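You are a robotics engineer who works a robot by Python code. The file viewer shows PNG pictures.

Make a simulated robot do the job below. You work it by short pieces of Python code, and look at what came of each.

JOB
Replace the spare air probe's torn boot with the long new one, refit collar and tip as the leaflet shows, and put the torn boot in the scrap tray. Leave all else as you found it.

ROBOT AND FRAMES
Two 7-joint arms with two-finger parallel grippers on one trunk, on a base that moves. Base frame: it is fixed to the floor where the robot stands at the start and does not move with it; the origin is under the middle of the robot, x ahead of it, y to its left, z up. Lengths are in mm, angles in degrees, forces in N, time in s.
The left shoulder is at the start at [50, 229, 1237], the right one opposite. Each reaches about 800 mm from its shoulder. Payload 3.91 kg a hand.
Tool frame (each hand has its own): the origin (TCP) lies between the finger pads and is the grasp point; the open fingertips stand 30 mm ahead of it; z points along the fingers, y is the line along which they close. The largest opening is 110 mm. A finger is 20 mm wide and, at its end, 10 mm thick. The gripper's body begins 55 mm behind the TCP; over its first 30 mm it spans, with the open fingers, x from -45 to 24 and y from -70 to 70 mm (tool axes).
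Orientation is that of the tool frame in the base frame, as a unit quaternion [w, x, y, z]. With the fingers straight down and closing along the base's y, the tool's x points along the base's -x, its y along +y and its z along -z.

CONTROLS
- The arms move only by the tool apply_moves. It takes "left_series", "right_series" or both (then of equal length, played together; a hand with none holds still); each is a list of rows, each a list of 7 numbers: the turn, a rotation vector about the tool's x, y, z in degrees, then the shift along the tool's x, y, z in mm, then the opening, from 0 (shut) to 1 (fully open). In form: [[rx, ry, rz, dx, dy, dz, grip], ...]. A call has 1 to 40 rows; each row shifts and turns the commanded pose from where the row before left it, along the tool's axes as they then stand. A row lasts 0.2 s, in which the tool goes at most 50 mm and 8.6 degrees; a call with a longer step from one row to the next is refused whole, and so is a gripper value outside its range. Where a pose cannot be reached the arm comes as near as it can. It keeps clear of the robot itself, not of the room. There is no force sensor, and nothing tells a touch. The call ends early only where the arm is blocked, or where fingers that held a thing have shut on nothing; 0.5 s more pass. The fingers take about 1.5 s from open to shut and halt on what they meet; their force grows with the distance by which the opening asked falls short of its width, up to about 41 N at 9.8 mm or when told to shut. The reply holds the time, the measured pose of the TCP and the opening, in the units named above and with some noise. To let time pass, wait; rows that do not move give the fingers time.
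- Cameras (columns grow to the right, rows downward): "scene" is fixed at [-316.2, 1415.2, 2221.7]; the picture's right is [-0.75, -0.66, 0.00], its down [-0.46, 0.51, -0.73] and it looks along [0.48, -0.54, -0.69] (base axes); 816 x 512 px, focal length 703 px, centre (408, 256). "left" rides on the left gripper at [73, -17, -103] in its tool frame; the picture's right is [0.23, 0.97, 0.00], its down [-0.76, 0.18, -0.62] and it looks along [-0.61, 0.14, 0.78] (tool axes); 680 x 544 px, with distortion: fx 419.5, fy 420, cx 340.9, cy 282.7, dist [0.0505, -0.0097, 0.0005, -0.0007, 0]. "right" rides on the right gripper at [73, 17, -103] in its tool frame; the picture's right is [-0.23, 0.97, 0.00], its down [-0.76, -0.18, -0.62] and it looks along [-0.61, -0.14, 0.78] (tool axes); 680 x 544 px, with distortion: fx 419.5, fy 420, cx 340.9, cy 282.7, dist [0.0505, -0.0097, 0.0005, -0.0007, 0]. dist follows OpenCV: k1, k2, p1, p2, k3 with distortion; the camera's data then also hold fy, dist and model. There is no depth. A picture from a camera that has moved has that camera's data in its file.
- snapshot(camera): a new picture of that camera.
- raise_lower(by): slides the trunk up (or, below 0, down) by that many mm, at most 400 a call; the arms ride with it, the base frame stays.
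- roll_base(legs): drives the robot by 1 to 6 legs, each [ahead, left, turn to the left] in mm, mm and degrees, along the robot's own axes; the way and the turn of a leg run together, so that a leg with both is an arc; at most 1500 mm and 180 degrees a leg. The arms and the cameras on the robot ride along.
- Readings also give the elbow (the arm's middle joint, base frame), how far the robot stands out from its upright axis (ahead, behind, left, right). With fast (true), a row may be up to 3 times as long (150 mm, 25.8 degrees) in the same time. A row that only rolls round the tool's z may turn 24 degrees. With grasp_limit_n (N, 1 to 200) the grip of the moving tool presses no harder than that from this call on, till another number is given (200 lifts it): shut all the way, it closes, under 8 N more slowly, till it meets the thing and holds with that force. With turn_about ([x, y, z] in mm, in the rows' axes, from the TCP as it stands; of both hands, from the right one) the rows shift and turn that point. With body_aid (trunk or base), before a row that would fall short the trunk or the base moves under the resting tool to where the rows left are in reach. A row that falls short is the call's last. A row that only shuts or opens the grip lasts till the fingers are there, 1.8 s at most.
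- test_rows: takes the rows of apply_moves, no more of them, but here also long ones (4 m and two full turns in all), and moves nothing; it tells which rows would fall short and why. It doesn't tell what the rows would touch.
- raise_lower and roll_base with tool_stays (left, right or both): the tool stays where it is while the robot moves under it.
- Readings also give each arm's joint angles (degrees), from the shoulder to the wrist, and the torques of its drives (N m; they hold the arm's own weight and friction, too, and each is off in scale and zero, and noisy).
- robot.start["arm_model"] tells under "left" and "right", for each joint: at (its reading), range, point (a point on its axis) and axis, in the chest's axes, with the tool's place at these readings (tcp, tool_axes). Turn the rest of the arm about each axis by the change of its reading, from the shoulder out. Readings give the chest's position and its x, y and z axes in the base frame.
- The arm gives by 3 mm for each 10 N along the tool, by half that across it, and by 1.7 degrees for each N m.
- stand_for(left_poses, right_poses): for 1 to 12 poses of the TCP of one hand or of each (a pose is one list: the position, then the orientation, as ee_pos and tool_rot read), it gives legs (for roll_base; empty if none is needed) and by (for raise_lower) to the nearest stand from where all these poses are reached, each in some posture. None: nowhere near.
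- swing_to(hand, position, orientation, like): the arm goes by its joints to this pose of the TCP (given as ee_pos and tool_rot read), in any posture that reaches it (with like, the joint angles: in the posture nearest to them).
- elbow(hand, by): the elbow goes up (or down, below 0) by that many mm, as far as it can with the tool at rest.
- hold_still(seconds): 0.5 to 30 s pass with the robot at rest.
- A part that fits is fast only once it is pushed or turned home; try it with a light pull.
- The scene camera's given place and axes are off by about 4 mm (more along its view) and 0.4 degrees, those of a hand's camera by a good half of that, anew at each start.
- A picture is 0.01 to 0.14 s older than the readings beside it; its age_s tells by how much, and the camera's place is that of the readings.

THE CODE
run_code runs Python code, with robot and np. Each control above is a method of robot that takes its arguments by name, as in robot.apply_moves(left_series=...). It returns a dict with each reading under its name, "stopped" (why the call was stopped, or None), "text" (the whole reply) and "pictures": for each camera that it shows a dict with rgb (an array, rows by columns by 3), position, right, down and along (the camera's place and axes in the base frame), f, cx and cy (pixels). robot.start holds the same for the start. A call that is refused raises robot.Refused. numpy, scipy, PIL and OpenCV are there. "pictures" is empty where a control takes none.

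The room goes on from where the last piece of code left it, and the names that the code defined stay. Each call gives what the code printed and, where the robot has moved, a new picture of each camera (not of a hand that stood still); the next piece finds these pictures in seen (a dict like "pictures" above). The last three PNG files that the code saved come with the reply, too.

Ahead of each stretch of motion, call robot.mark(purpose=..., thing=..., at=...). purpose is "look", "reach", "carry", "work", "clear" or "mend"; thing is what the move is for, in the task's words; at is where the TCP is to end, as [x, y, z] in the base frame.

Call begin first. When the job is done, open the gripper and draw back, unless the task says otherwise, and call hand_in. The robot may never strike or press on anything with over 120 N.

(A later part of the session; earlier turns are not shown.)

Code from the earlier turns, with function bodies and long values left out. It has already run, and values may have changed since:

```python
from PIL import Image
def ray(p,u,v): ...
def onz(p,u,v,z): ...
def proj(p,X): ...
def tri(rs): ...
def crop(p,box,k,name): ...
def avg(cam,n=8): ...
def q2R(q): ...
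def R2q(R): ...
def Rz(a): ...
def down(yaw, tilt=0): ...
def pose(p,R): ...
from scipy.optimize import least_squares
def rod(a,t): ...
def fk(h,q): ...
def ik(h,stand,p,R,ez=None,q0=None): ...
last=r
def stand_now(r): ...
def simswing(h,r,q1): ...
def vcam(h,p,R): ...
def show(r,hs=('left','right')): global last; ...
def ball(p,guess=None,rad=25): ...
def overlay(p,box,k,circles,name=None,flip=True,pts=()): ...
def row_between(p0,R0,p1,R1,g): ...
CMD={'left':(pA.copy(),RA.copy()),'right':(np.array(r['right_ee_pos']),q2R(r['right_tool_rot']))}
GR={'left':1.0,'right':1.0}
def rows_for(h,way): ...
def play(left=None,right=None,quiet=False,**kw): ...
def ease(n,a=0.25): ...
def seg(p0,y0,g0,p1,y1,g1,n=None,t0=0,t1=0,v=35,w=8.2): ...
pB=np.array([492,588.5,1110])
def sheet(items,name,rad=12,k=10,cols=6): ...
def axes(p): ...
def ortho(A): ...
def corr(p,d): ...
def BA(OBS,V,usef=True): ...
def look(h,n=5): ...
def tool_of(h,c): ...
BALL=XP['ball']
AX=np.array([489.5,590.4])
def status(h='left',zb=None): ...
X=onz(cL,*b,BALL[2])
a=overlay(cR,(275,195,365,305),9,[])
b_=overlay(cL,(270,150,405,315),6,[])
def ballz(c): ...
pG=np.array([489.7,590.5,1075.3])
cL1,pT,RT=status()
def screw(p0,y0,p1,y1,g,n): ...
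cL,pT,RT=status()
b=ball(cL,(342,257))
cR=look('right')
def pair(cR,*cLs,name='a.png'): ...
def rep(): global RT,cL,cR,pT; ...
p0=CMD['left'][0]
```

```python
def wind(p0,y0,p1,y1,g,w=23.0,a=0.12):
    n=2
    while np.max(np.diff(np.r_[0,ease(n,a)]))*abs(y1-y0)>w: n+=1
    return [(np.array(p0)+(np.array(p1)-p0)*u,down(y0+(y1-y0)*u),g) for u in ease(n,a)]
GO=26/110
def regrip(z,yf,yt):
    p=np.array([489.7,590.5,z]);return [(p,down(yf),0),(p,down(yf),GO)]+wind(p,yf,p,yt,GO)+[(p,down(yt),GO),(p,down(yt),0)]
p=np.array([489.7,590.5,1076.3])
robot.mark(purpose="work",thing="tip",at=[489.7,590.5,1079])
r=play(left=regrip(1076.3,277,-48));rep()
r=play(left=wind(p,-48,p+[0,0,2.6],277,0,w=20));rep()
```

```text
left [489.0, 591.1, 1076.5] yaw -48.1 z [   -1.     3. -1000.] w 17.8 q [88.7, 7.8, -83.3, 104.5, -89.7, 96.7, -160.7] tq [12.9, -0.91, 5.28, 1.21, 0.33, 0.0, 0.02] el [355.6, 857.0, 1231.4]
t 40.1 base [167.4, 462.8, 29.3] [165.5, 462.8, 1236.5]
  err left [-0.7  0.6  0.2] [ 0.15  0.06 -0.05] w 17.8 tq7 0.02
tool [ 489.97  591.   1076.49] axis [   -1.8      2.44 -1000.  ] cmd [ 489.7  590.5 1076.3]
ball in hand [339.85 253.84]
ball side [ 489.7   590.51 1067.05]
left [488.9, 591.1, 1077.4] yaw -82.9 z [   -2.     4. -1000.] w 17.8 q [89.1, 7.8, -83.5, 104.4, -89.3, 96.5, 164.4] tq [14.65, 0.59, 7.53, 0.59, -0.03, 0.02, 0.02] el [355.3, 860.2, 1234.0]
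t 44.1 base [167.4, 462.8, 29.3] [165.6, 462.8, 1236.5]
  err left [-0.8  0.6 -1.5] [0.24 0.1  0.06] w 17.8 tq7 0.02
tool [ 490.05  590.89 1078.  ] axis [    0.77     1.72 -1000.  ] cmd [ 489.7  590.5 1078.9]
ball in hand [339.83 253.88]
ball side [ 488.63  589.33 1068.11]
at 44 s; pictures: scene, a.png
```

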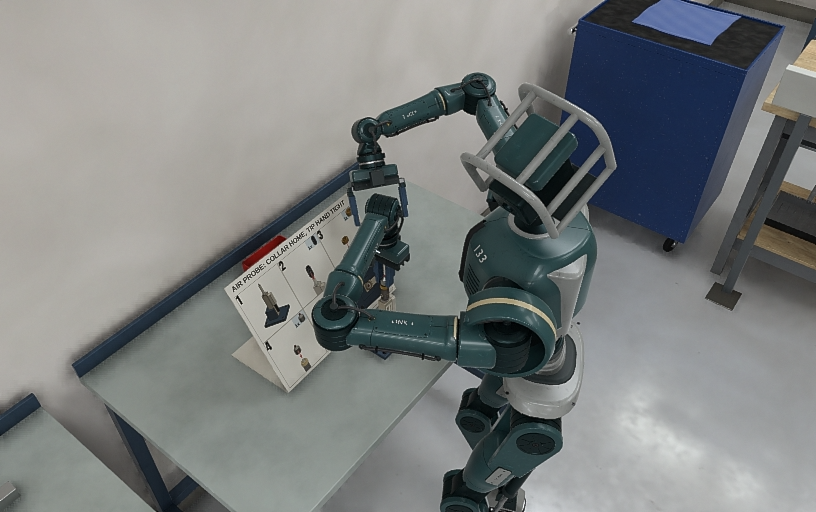

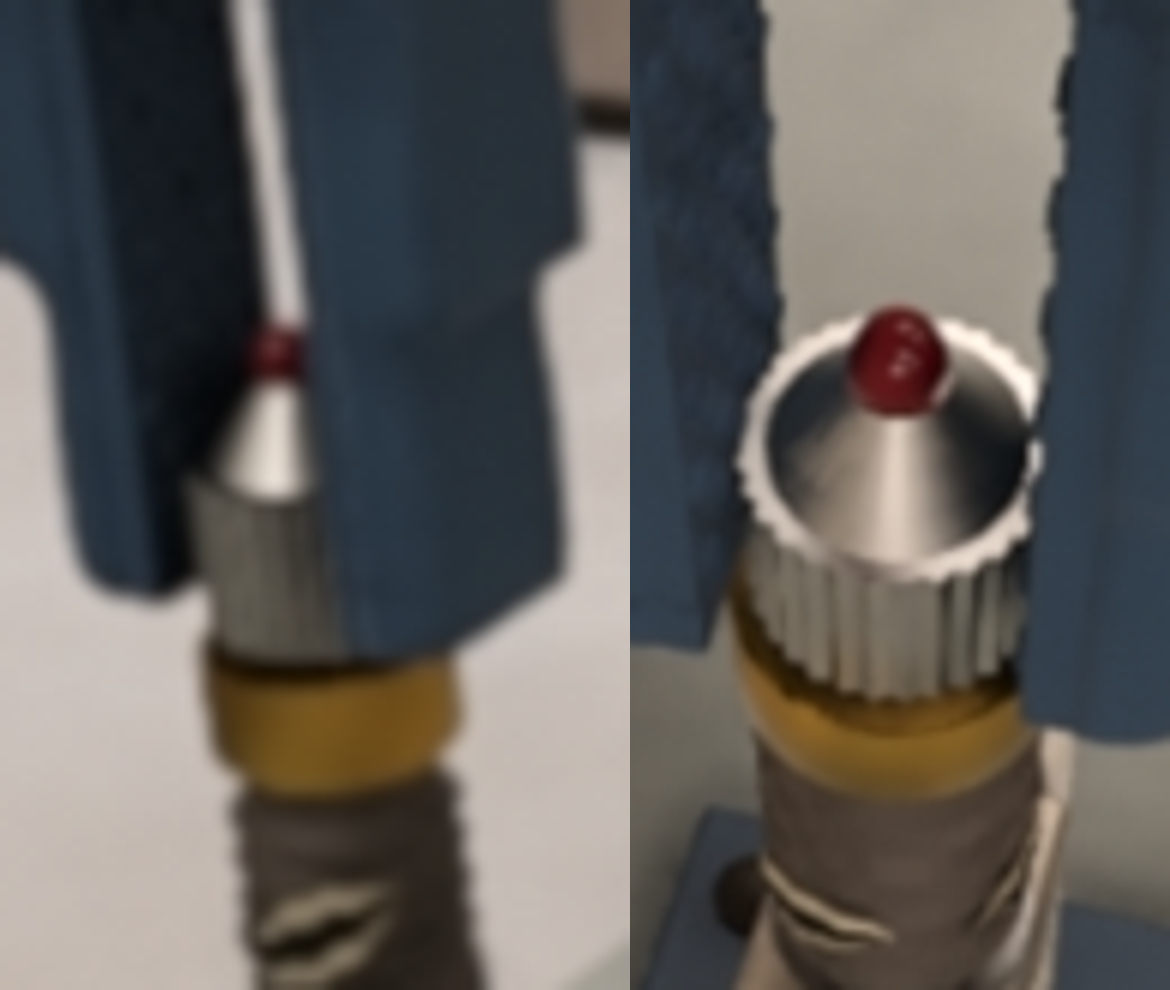

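```python
p=np.array([489.7,590.5,1077.0])
robot.mark(purpose="work",thing="tip",at=[489.7,590.5,1080])
r=play(left=regrip(1077.0,277,-48));rep()
r=play(left=wind(p,-48,p+[0,0,2.8],277,0,w=20));rep()
```

```text
left [490.4, 591.5, 1078.6] yaw -48.2 z [    6.    -1. -1000.] w 17.6 q [88.7, 7.9, -83.1, 104.7, -89.8, 96.7, -160.7] tq [13.05, 0.03, 5.71, 0.46, 0.01, 0.11, 0.01] el [354.1, 859.7, 1230.3]
t 48.8 base [167.4, 462.8, 29.3] [165.3, 462.7, 1236.5]
  err left [0.7 1.  1.6] [-0.04 -0.36 -0.16] w 17.6 tq7 0.01
tool [ 488.96  591.16 1077.6 ] axis [   7.     -1.64 -999.97] cmd [ 489.7  590.5 1077. ]
ball in hand [340.09 252.36]
ball side [ 489.63  590.43 1067.84]
left [489.4, 590.9, 1079.4] yaw -82.9 z [    3.     0. -1000.] w 17.6 q [89.9, 7.9, -83.9, 104.5, -88.7, 96.0, 164.6] tq [15.49, 0.18, 8.46, 0.29, -0.11, 0.03, 0.02] el [357.0, 859.1, 1236.6]
t 52.8 base [167.4, 462.8, 29.3] [166.4, 463.3, 1235.3]
  err left [-0.3  0.4 -0.4] [ 0.01 -0.16  0.13] w 17.6 tq7 0.02
tool [ 489.05  591.64 1079.09] axis [    0.74     0.47 -1000.  ] cmd [ 489.7  590.5 1079.8]
ball in hand [340.09 252.19]
ball side [ 488.73  589.44 1068.82]
at 53 s; pictures: scene, a.png
```

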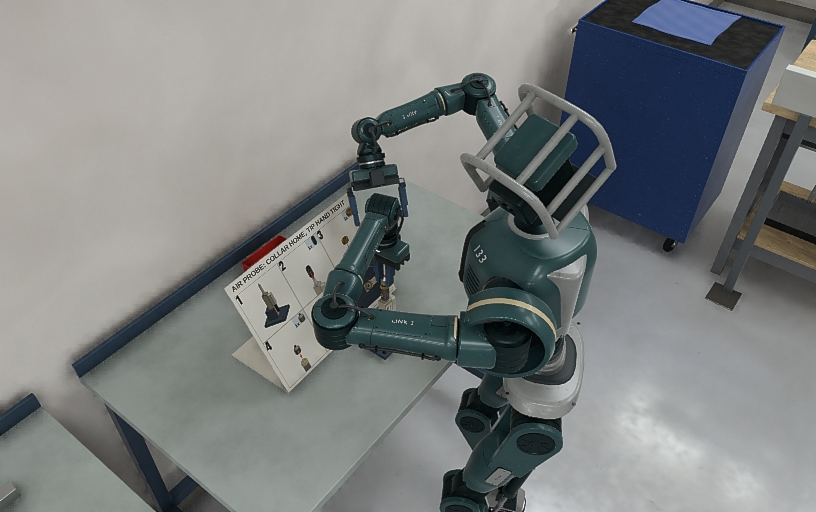

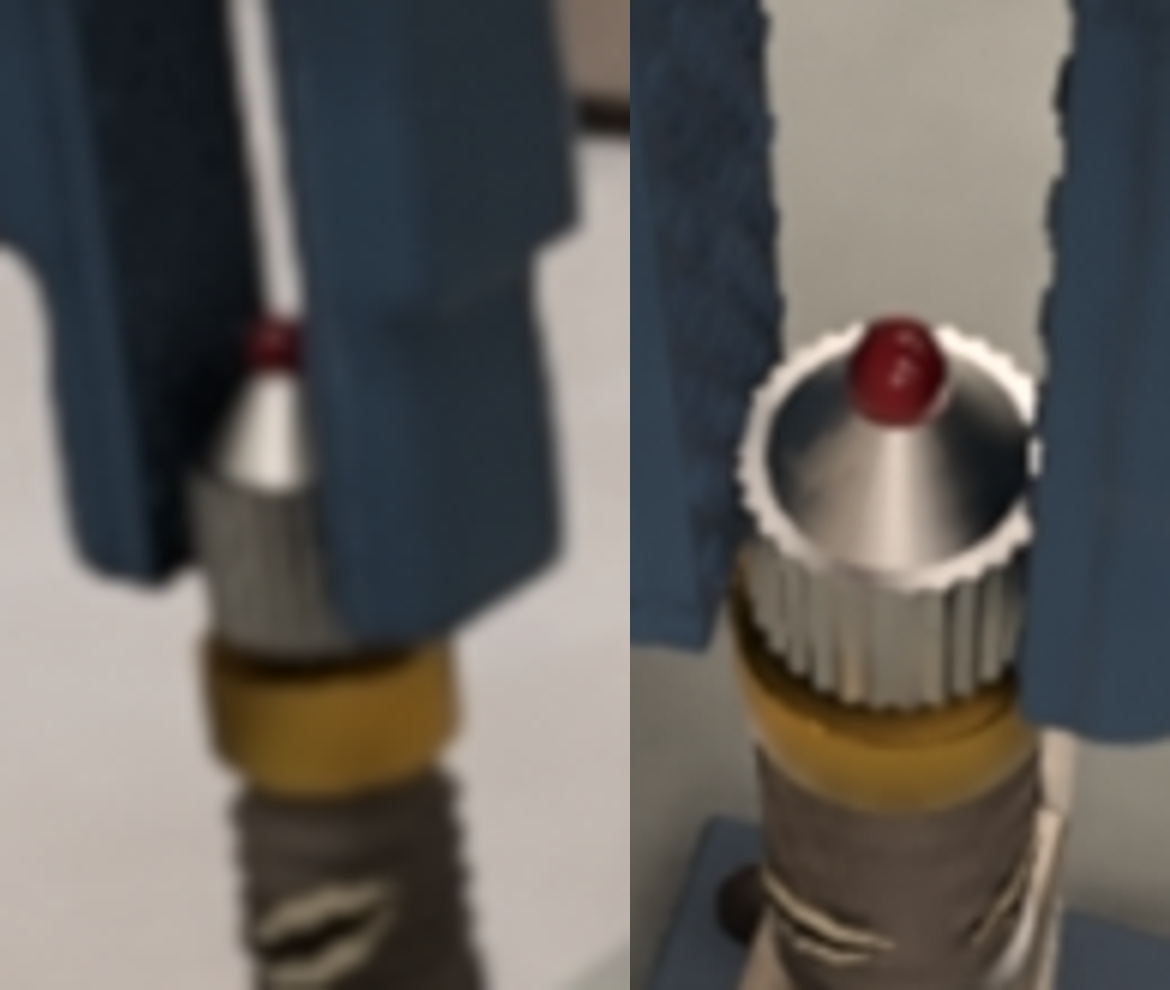

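```python
p=np.array([489.7,590.5,1077.1])
robot.mark(purpose="work",thing="tip",at=[489.7,590.5,1080])
r=play(left=regrip(1077.1,277,-48));rep()
r=play(left=wind(p,-48,p+[0,0,2.6],277,0,w=20));rep()
```

```text
left [489.5, 589.2, 1077.3] yaw -47.8 z [    1.     2. -1000.] w 17.8 q [88.8, 7.6, -83.0, 104.3, -89.5, 96.9, -160.4] tq [13.03, -0.43, 5.41, 1.16, 0.17, 0.01, 0.02] el [356.3, 859.6, 1230.9]
t 57.4 base [167.4, 462.8, 29.3] [166.1, 463.2, 1235.3]
  err left [-0.2 -1.3  0.2] [ 0.1  -0.05  0.2 ] w 17.8 tq7 0.02
tool [ 490.48  590.06 1078.08] axis [    0.44     1.12 -1000.  ] cmd [ 489.7  590.5 1077.1]
ball in hand [340.75 251.27]
ball side [ 489.54  590.33 1068.71]
left [489.7, 590.5, 1078.0] yaw -82.5 z [   -6.    -0. -1000.] w 17.7 q [89.9, 7.8, -84.0, 104.2, -88.4, 95.9, 164.7] tq [15.98, 0.27, 8.42, 0.2, -0.09, 0.29, -0.03] el [355.1, 857.7, 1238.5]
t 61.4 base [167.3, 462.8, 29.3] [164.6, 463.3, 1237.2]
  err left [ 0.   0.  -1.7] [-0.02  0.32  0.54] w 17.7 tq7 -0.03
tool [ 489.93  591.97 1078.74] axis [  -3.25   -1.83 -999.99] cmd [ 489.7  590.5 1079.7]
ball in hand [340.54 251.46]
ball side [ 488.61  589.3  1069.48]
at 61 s; pictures: scene, a.png
```

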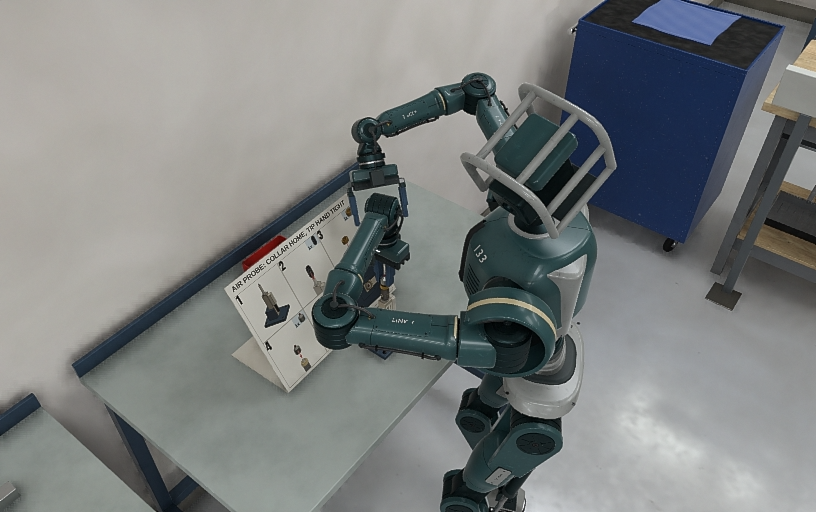

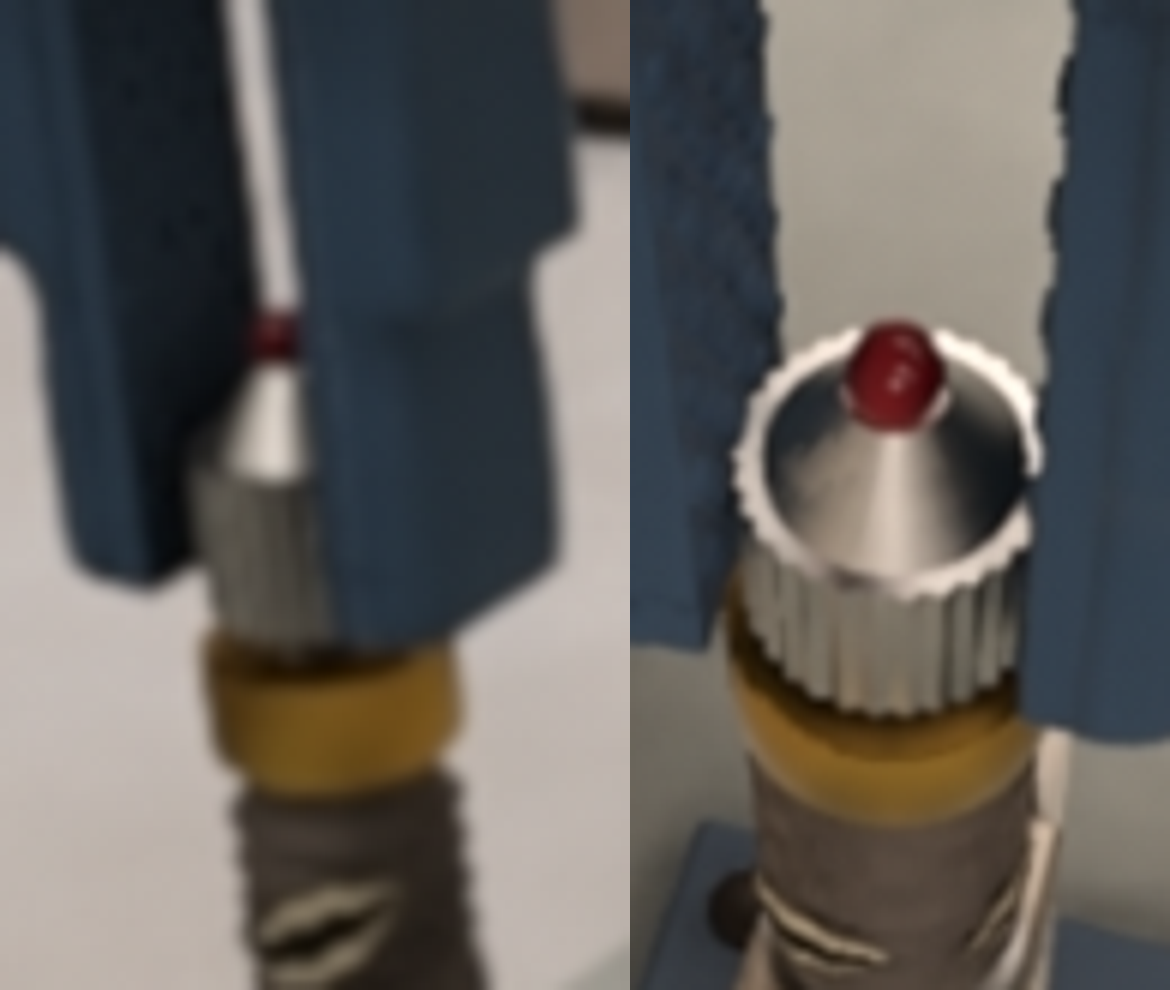

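```python
zg=1077.1;zprev=1069.48;total=1298
for k in range(2):
    zg+=0.7
    p=np.array([489.7,590.5,zg])
    robot.mark(purpose="work",thing="tip",at=[489.7,590.5,zg+2.6])
    r=play(left=regrip(zg,277,-48));rep()
    r=play(left=wind(p,-48,p+[0,0,2.6],277,0,w=20));rep();total+=325
    zb=ballz(cR)[2];tq=r['left_joint torques']
    print('== total',total,'rise',zb-zprev,'tq',tq[0]+tq[2])
    if zb-zprev>1.3 or zb-zprev<0.35 or tq[0]+tq[2]<21: break
    zprev=zb
```

```text
left [490.3, 590.8, 1079.8] yaw -47.9 z [    0.    -4. -1000.] w 17.8 q [88.7, 7.8, -82.7, 104.3, -89.3, 97.0, -160.7] tq [12.89, 0.23, 5.63, 0.54, -0.03, 0.14, 0.04] el [356.6, 860.9, 1232.0]
t 66.0 base [167.4, 462.8, 29.3] [164.3, 463.2, 1237.2]
  err left [0.6 0.3 2. ] [-0.26 -0.01  0.1 ] w 17.8 tq7 0.04
tool [ 489.64  590.42 1080.95] axis [  -0.45   -4.07 -999.99] cmd [ 489.7  590.5 1077.8]
ball in hand [340.04 250.74]
ball side [ 489.59  590.39 1069.18]
left [490.0, 591.6, 1083.0] yaw -82.6 z [    3.     3. -1000.] w 17.8 q [90.8, 7.9, -84.1, 104.4, -88.0, 95.6, 164.8] tq [12.44, -0.04, 5.41, 0.4, -0.05, 0.02, -0.03] el [358.9, 861.1, 1242.1]
t 70.0 base [167.4, 462.8, 29.3] [164.4, 463.3, 1237.2]
  err left [0.3 1.1 2.6] [ 0.17 -0.15  0.38] w 17.8 tq7 -0.03
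tool [ 489.62  590.57 1082.1 ] axis [   5.43    2.06 -999.98] cmd [ 489.7  590.5 1080.4]
ball in hand [340.23 250.76]
ball side [ 488.49  589.17 1072.81]
== total 1623 rise 3.3285623501872124 tq 17.85
at 70 s; pictures: scene, left, a.png
```

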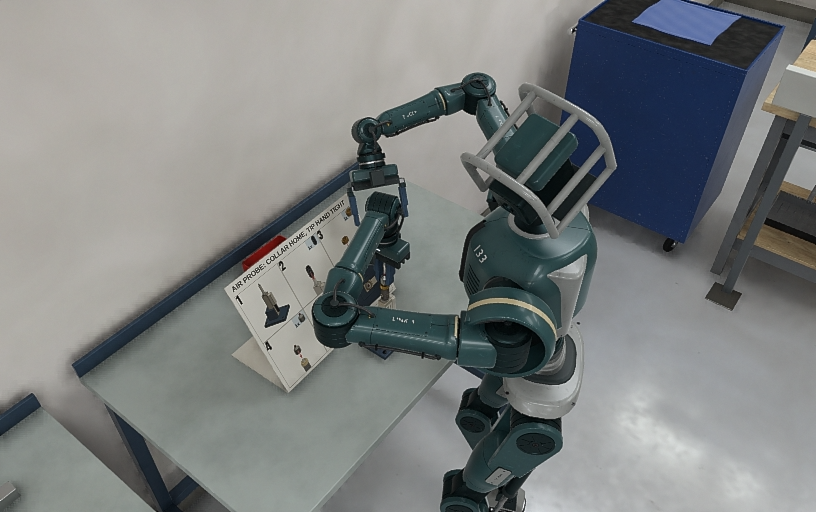

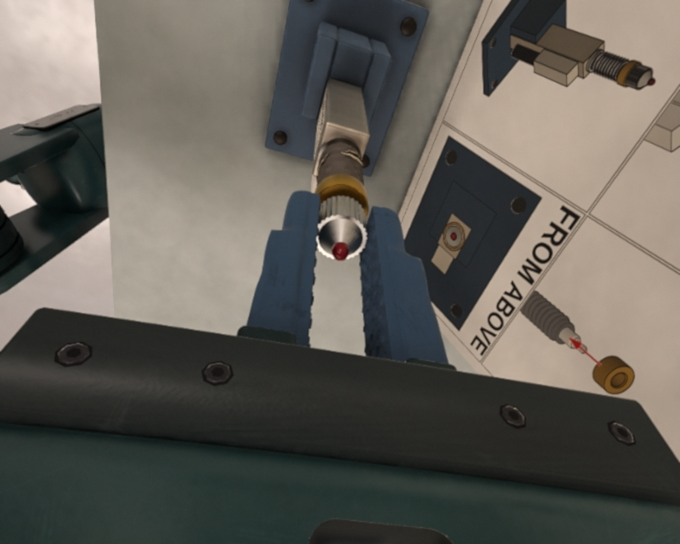

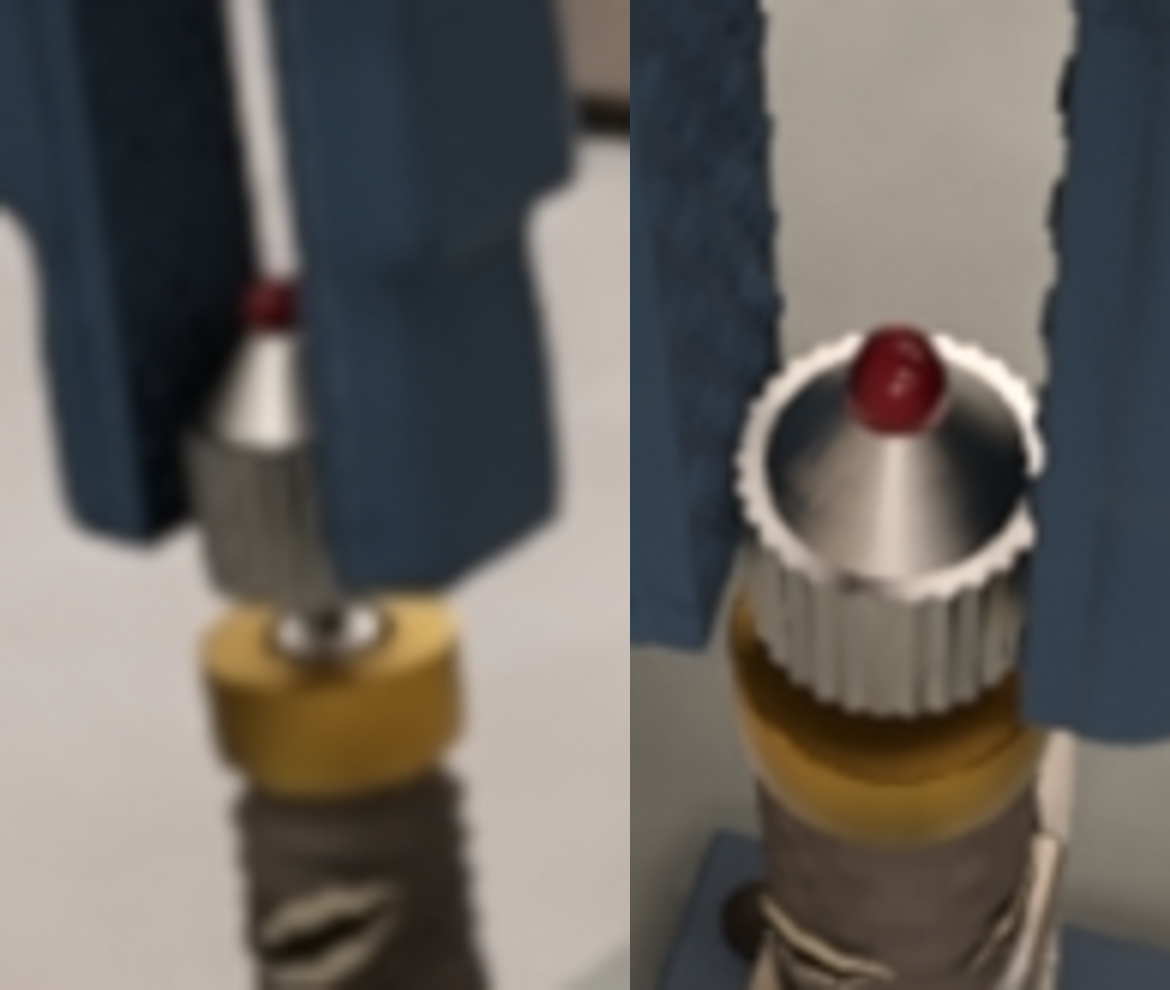

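```python
cL_free=cL;cR_free=cR;pT_free=pT.copy();r_free=r
st=stand_now(last)
for pp,yw,tl in (((425,750,1120),255,30),((400,740,1120),268,30),((440,760,1125),250,30),((440,760,1135),272,48)):
    q,e,pts=ik('left',st,pp,down(yw,tl),1250,last['left_joint angles'])
    c=vcam('left',np.array(pp,float),down(yw,tl))
    print(pp,yw,q.round(0),round(e,1),pts[3].round(0),pts[5].round(0),c['position'],proj(c,[[*AX,990],[*AX,1045],[*AX,1100]]).round(0).tolist())
for yw in (150,165,180,200):
    q,e,pts=ik('right',st,(*AX,1065),down(yw),1280,last['right_joint angles']);print(yw,q.round(0),round(e,1),pts[3].round(0))
```

```text
(425, 750, 1120) 255 [ 93.  47. -85. 109. -57.  87. 108.] 0.0 [ 187.  984. 1250.] [ 450.  842. 1285.] [ 438.27  865.21 1172.7 ] [[459.0, 204.0], [458.0, 271.0], [457.0, 348.0]]
(400, 740, 1120) 268 [ 93.  54. -84. 119. -59.  79. 123.] 0.0 [ 150.  993. 1250.] [ 403.  835. 1285.] [ 387.01  855.24 1172.7 ] [[443.0, 208.0], [441.0, 273.0], [439.0, 348.0]]
(440, 760, 1125) 250 [ 93.  44. -84. 103. -57.  92. 102.] 0.0 [ 204.  979. 1250.] [ 472.  849. 1290.] [ 463.26  873.62 1177.7 ] [[457.0, 202.0], [456.0, 268.0], [455.0, 342.0]]
(440, 760, 1135) 272 [ 94.  55. -90. 105. -42.  74. 108.] 0.0 [ 149.  993. 1250.] [ 435.  901. 1262.] [ 418.63  884.72 1149.67] [[396.0, 104.0], [384.0, 176.0], [372.0, 249.0]]
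150 [ 99.  26. -96. 118. -84.  85. 151.] 0.0 [ 625.  323. 1280.]
165 [ 99.  26. -96. 118. -84.  85. 136.] 0.0 [ 625.  323. 1280.]
180 [ 99.  26. -96. 118. -84.  85. 121.] 0.0 [ 625.  323. 1280.]
200 [ 99.  26. -96. 118. -84.  85. 101.] 0.0 [ 625.  323. 1280.]
at 70 s; pictures: none, as the robot has not moved
```

```python
from scipy.interpolate import PchipInterpolator
def path(keys,v=38,w=8.0,rnd=0.0,a=0.2,n=None):
    """keys: (x,y,z,yaw,tilt,grip); corners are rounded by smoothing"""
    K=np.array(keys,float)
    def cost(D): return np.maximum(np.linalg.norm(D[:,:3],axis=1)/v,np.hypot(D[:,3],D[:,4])/w)
    pts=[K[0]]
    for i in range(1,len(K)-1):
        l0=np.linalg.norm(K[i,:3]-K[i-1,:3]);l1=np.linalg.norm(K[i+1,:3]-K[i,:3])
        rr=rnd[i-1] if np.ndim(rnd) else rnd
        A=K[i]+(K[i-1]-K[i])*min(.5,rr/max(l0,1e-6));B=K[i]+(K[i+1]-K[i])*min(.5,rr/max(l1,1e-6))
        for t in np.linspace(0,1,12): pts.append((1-t)**2*A+2*t*(1-t)*K[i]+t*t*B)
    pts.append(K[-1]);P=np.array(pts)
    c=np.r_[0,np.cumsum(cost(np.diff(P,axis=0))+1e-9)]
    if n is None:
        n=2
        while np.max(np.diff(np.r_[0,ease(n,a)]))*c[-1]>1: n+=1
    Q=np.stack([np.interp(ease(n,a)*c[-1],c,P[:,j]) for j in range(6)],1)
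    return [(q[:3],down(q[3],q[4]),q[5]) for q in Q]
p0=CMD['left'][0]
PARK=(418,752,1122,254,30,0)
robot.mark(purpose="carry",thing="tip",at=list(PARK[:3]))
way=[(p0+[0,0,3],down(277),0),(p0+[0,0,10],down(277),0)]+path([(*(p0+[0,0,10]),277,0,0),(p0[0],p0[1],1122,277,0,0),PARK],rnd=30,v=30)
r=play(left=way)
cL=look('left');cR=look('right');cR_stud=cR;cL_stud=cL
x,y=489.5,590.3
a=overlay(cR,(280,155,360,265),9,[(x,y,1043.5,10.7),(x,y,1033.5,10.7)])
c0=proj(cL,[x,y,1020]).astype(int);print(c0)
b=overlay(cL,(c0[0]-40,c0[1]-55,c0[0]+40,c0[1]+55),9,[(x,y,1043,10.7),(x,y,1033,10.7)])
Image.fromarray(np.hstack([a,b])).save('a.png')
```

```text
left [416.9, 750.5, 1125.5] yaw -105.8 z [-136. -480. -867.] w 17.8 q [77.7, 45.7, -64.8, 109.9, -63.8, 97.7, 113.5] tq [12.7, 0.78, 4.98, 1.14, 0.42, -0.04, 0.01] el [193.3, 978.6, 1196.2]
t 72.4 base [167.4, 462.8, 29.3] [164.5, 463.2, 1237.2]
  err left [-1.1 -1.5  3.5] [ 0.06 -0.04  0.2 ] w 17.8 tq7 0.01
[470 237]
at 72 s; pictures: scene, left, a.png
```

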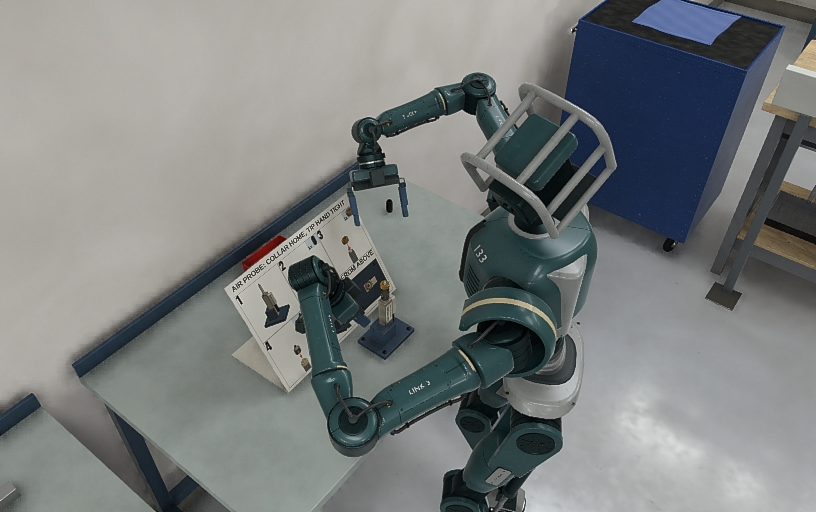

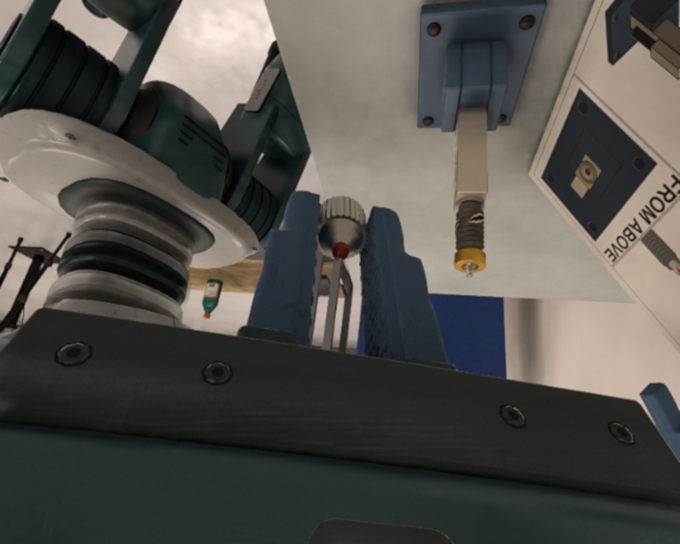

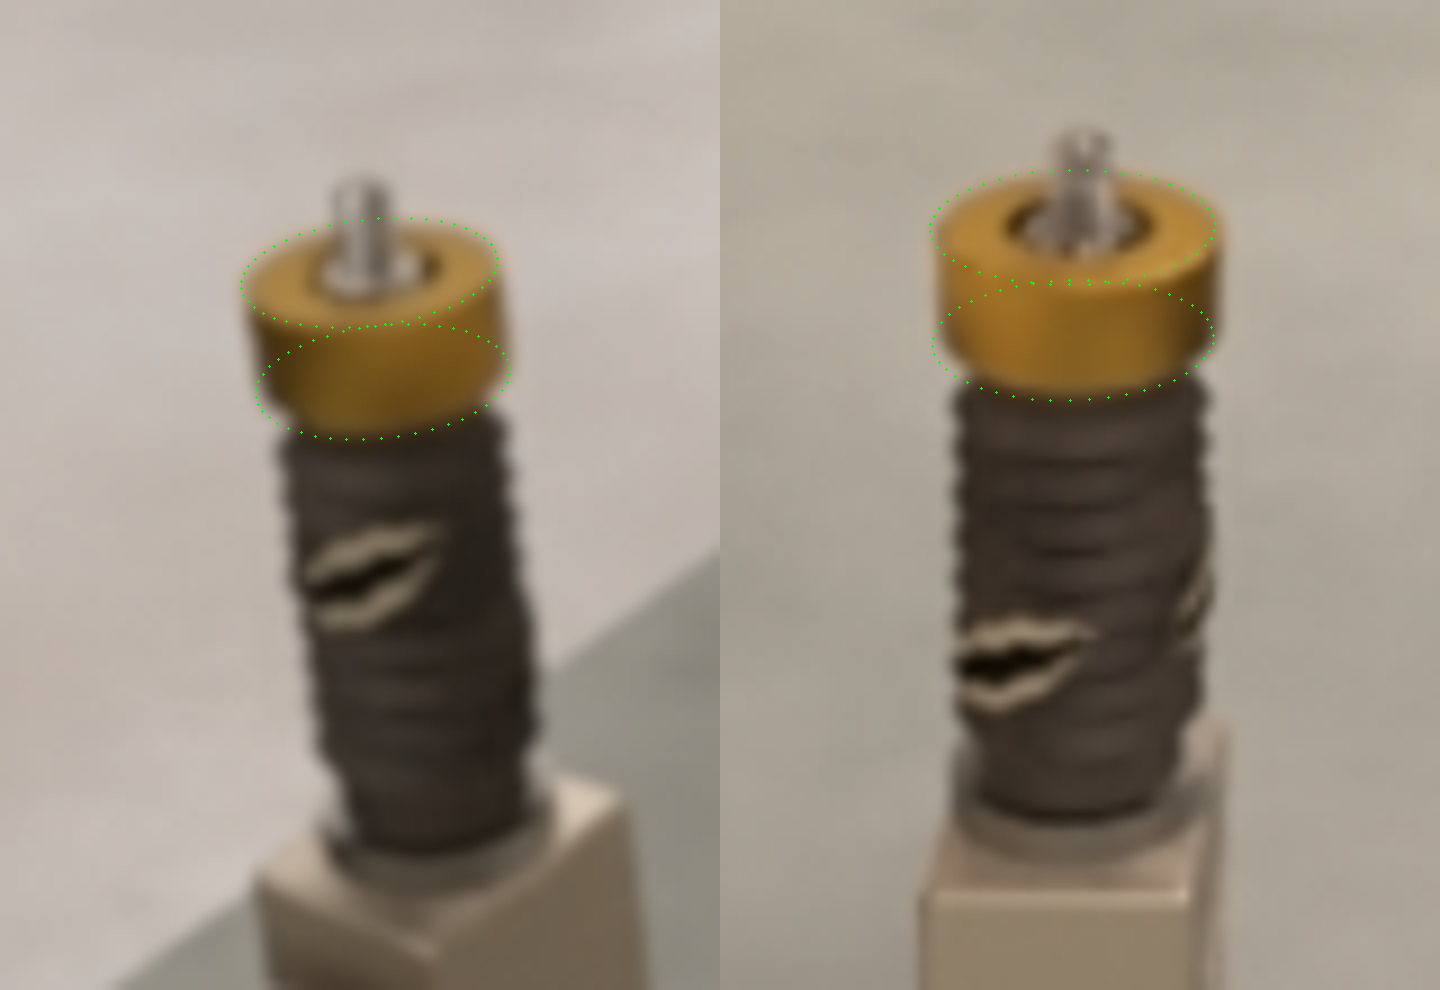

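```python
YR=199
AX=np.array([489.5,590.4])
pr=CMD['right'][0]
robot.mark(purpose="reach",thing="collar",at=[*AX,1065.5])
r=play(right=path([(*pr,148.5,35,1),(*AX,1118,YR,0,36/110),(*AX,1086,YR,0,34/110)],rnd=25,v=30,w=7))
def meas(h,r=None):
    c=look(h);pT,RT=tool_of(h,c);r=r or last
    pm=(pT+np.array(r[h+'_ee_pos']))/2
    print(h,'cam-tool',pT,'read',r[h+'_ee_pos'],'mean-cmd',pm-CMD[h][0],'axis',RT[:,2]*1000)
    return c,pT,RT
def both(circ,name='a.png',zc=1035,kR=6,pts=()):
    c0=proj(cL,[*AX,zc]).astype(int);c1=proj(cR,[*AX,zc]).astype(int)
    a=overlay(cL,(c0[0]-40,c0[1]-60,c0[0]+40,c0[1]+60),9,circ,pts=pts)
    hw,hh=int(450/kR),int(540/kR)
    b=overlay(cR,(c1[0]-hw,c1[1]-hh,c1[0]+hw,c1[1]+hh),kR,circ,pts=pts)
    Image.fromarray(np.hstack([a,b])).save(name)
cR,pT,RT=meas('right');cL=look('left')
COL=[(*AX,1043.3,10.7),(*AX,1033.7,10.7),(*AX,1051,2)]
both(COL,kR=9)
```

```text
right [489.5, 591.5, 1083.3] yaw -160.8 z [   -2.    -0. -1000.] w 34.9 q [120.3, 21.6, -113.5, 117.9, -68.8, 68.0, 96.2] tq [10.14, -0.08, 4.74, -2.66, -0.07, -0.11, 0.08] el [595.3, 328.3, 1378.8]
t 75.2 base [167.4, 462.8, 29.3] [164.3, 462.7, 1236.9]
  err right [ 0.   1.1 -2.7] [-0.02  0.11  0.23] w 34.9 tq7 0.08
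right cam-tool [ 489.92  590.94 1083.08] read [489.5, 591.5, 1083.3] mean-cmd [ 0.21  0.82 -2.81] axis [   -2.4      0.44 -1000.  ]
at 75 s; pictures: scene, right, a.png
```

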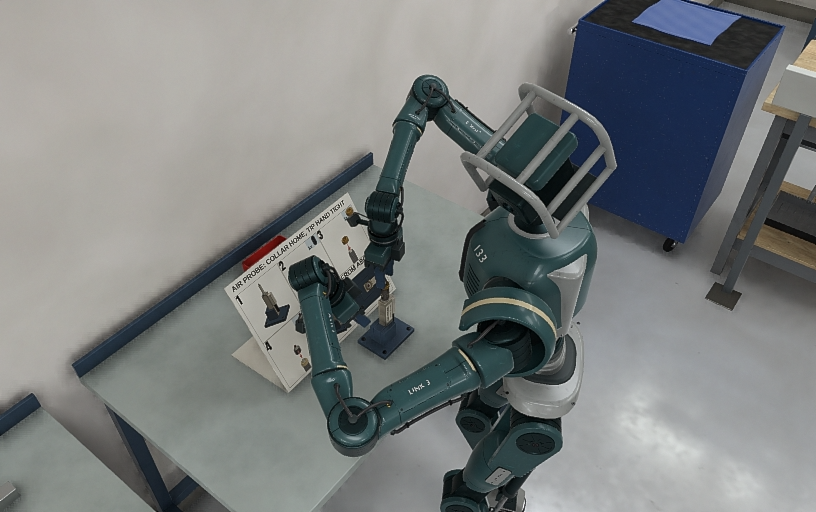

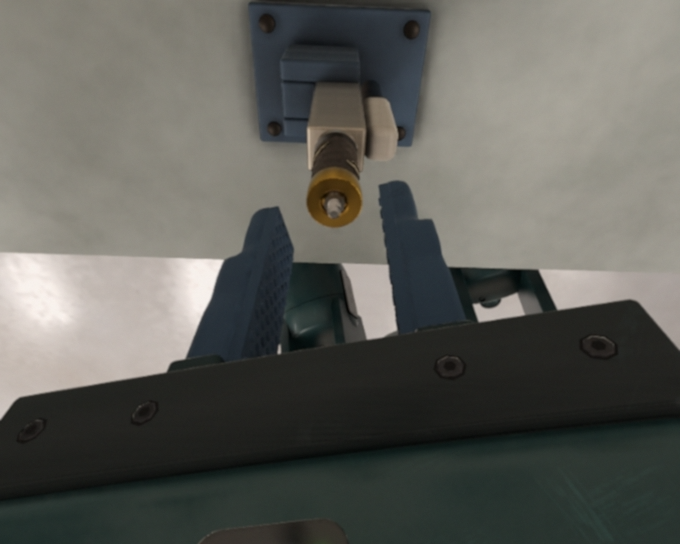

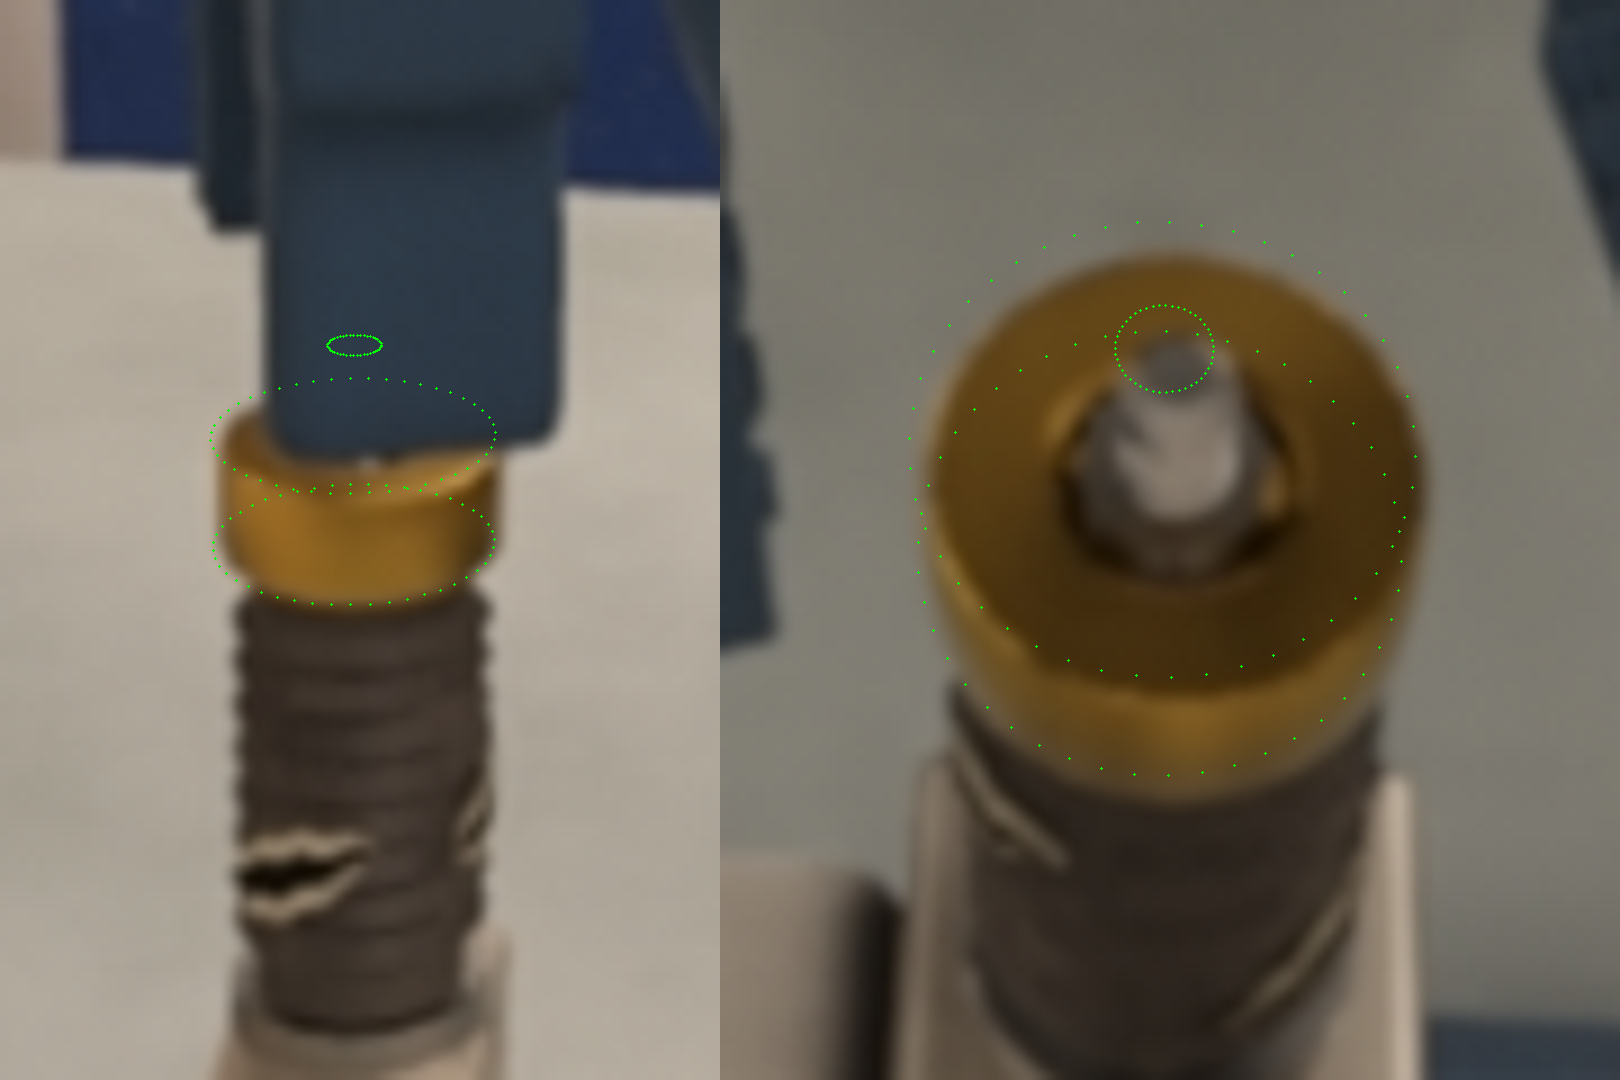

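```python
def fpts(pT,RT,w): return [pT+RT@np.array([9.4*a,w/2*b,30]) for a in (1,-1) for b in (1,-1)]+[pT+RT@np.array([10*a,w/2*b,20]) for a in (1,-1) for b in (1,-1)]
def sil_fit(c,circs,x0,free=(0,1),ang=None,chan=None,span=5,name=None):
    """fit the shift of a convex body (list of circles) to edges in the picture"""
    a=np.asarray(c['rgb'],float);g=chan(a);d=np.zeros(4)
    from scipy.ndimage import map_coordinates
    th=np.radians(np.arange(0,360,8) if ang is None else ang);Nn=np.stack([np.cos(th),np.sin(th)],1)
    tt=np.linspace(0,2*np.pi,180)
    def sup(d):
        P=np.vstack([proj(c,np.stack([x0[0]+d[0]+(r_+d[3])*np.cos(tt),x0[1]+d[1]+(r_+d[3])*np.sin(tt),z+d[2]+0*tt],1)) for z,r_ in circs]);return P[np.argmax(P@Nn.T,0)]
    for it in range(3):
        P=sup(d);ss=np.arange(-span,span+.01,.1)
        E=[]
        for p_,n_ in zip(P,Nn):
            v=map_coordinates(g,[p_[1]+ss*n_[1],p_[0]+ss*n_[0]],order=1);gr=-(v[14:]-v[:-14]);i=np.argmax(gr);E.append(p_+n_*ss[i+7])
        E=np.array(E);idx=list(free)+[3]
        def f(x):
            dd=np.zeros(4);dd[idx]=x;return np.sum((sup(dd)-E)*Nn,1)
        o=least_squares(f,d[idx],loss='cauchy',f_scale=0.4,diff_step=None);d[idx]=o.x
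    return np.array([x0[0]+d[0],x0[1]+d[1]]),d[2],d[3],np.median(np.abs(o.fun))
yel=lambda a:(a[...,0]-a[...,2])
for nm,c in (('R',cR),('Rstud',cR_stud),('Lstud',cL_stud)):
    print(nm,sil_fit(c,[(1043.3,10.5),(1033.7,10.5)],AX,chan=yel))
both(COL,kR=6,pts=fpts(pT,RT,34.9))
print(cL['position'],cL_stud['position'])
```

```text
R (array([490.78, 591.1 ]), np.float64(0.0), np.float64(-0.19632789862336014), np.float64(0.29474913564271105))
Rstud (array([489.28, 590.83]), np.float64(0.0), np.float64(-0.6802018561376588), np.float64(0.2943459887105547))
Lstud (array([488.98, 590.59]), np.float64(0.0), np.float64(-0.644704132271376), np.float64(0.32118480283557677))
[ 432.76  869.71 1176.65] [ 433.06  869.71 1176.44]
at 75 s; pictures: a.png
```

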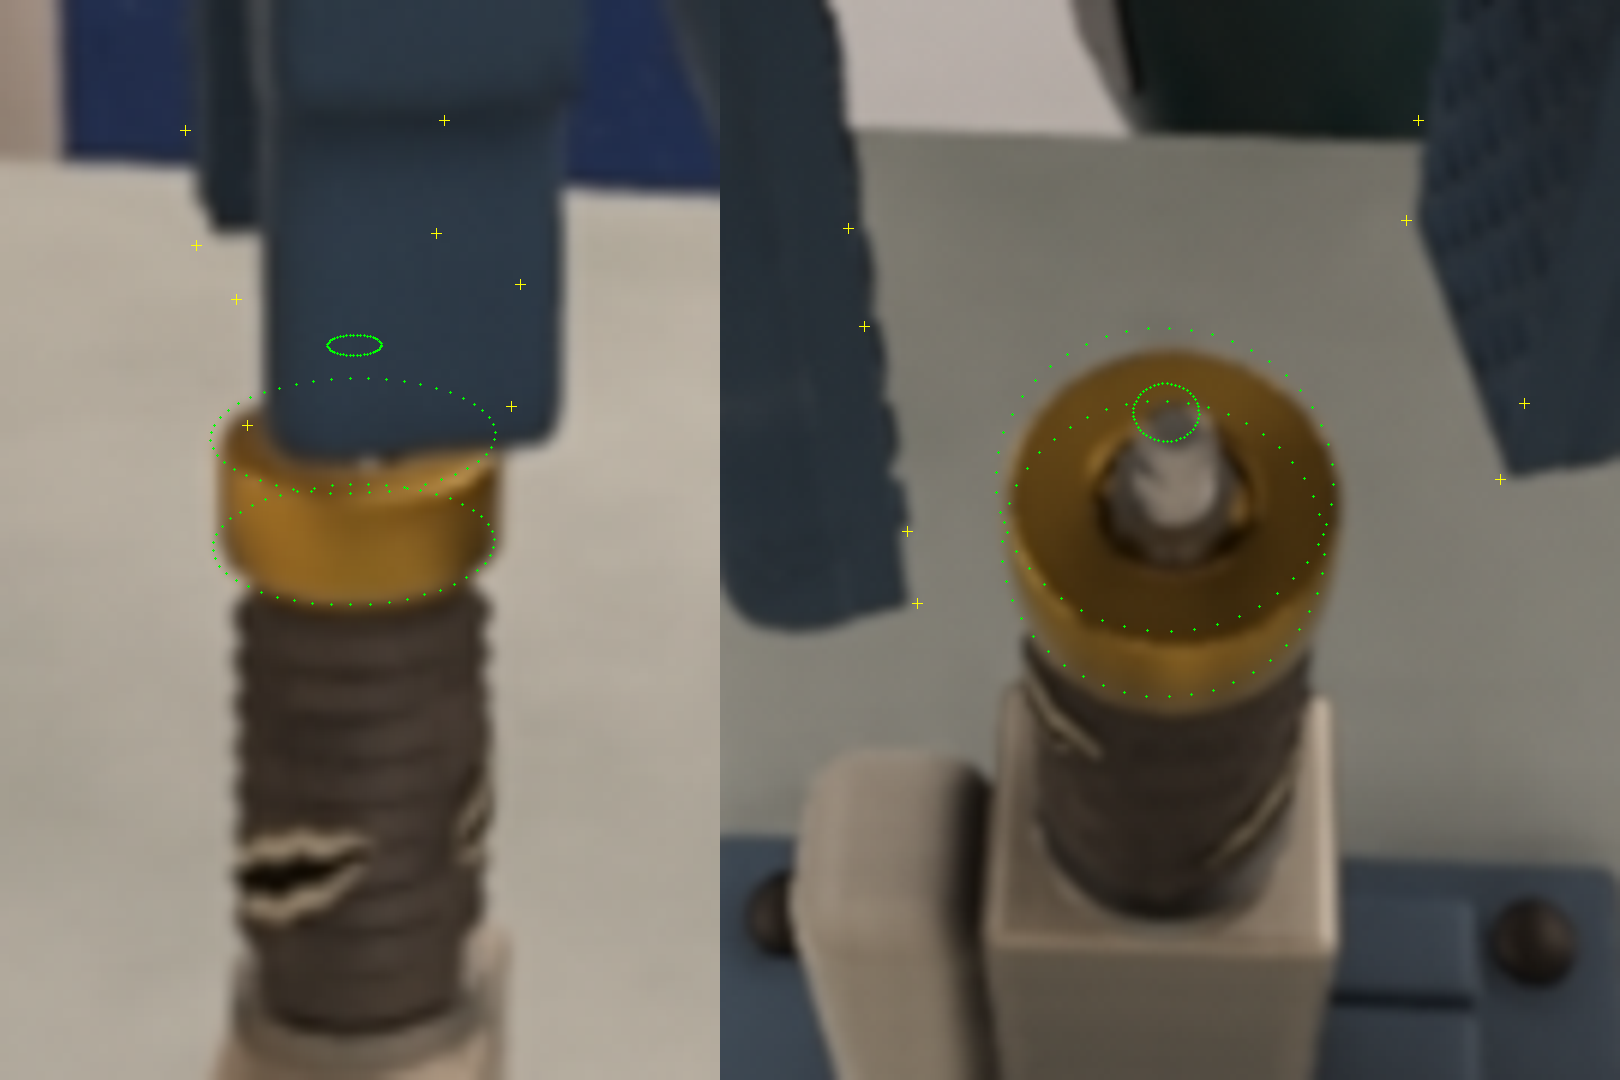

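```python
def rel(h,d,g=None,n=1,yaw=None):
    p,R=CMD[h];g0=GR[h];g=g0 if g is None else g
    return [(p+np.array(d,float)*u,R,g0+(g-g0)*u) for u in ease(n)]
def grip(way,g): return way+[(way[-1][0],way[-1][1],g)]
r=play(right=grip(rel('right',(0.4,0.1,-18.5),28/110,4),0))
cR,pT,RT=meas('right');cL=look('left');cR_col=cR;cL_col=cL;p_col=CMD['right'][0].copy();r_col=r
both(COL,kR=6,pts=fpts(pT,RT,r['right_gripper_width']))
```

```text
right [490.0, 590.6, 1066.0] yaw -161.2 z [   -1.    -6. -1000.] w 20.5 q [118.5, 20.6, -115.2, 117.9, -71.2, 66.3, 97.7] tq [10.22, 0.25, 5.58, -3.58, -0.19, -0.72, 0.01] el [598.8, 334.8, 1369.7]
t 76.8 base [167.4, 462.7, 29.3] [164.4, 462.3, 1236.9]
  err right [ 0.1  0.1 -1.5] [-0.36  0.06 -0.24] w 20.5 tq7 0.01
right cam-tool [ 487.78  590.61 1065.04] read [490.0, 590.6, 1066.0] mean-cmd [-1.01  0.11 -1.98] axis [  -1.36   -5.17 -999.99]
at 77 s; pictures: scene, right, a.png
```

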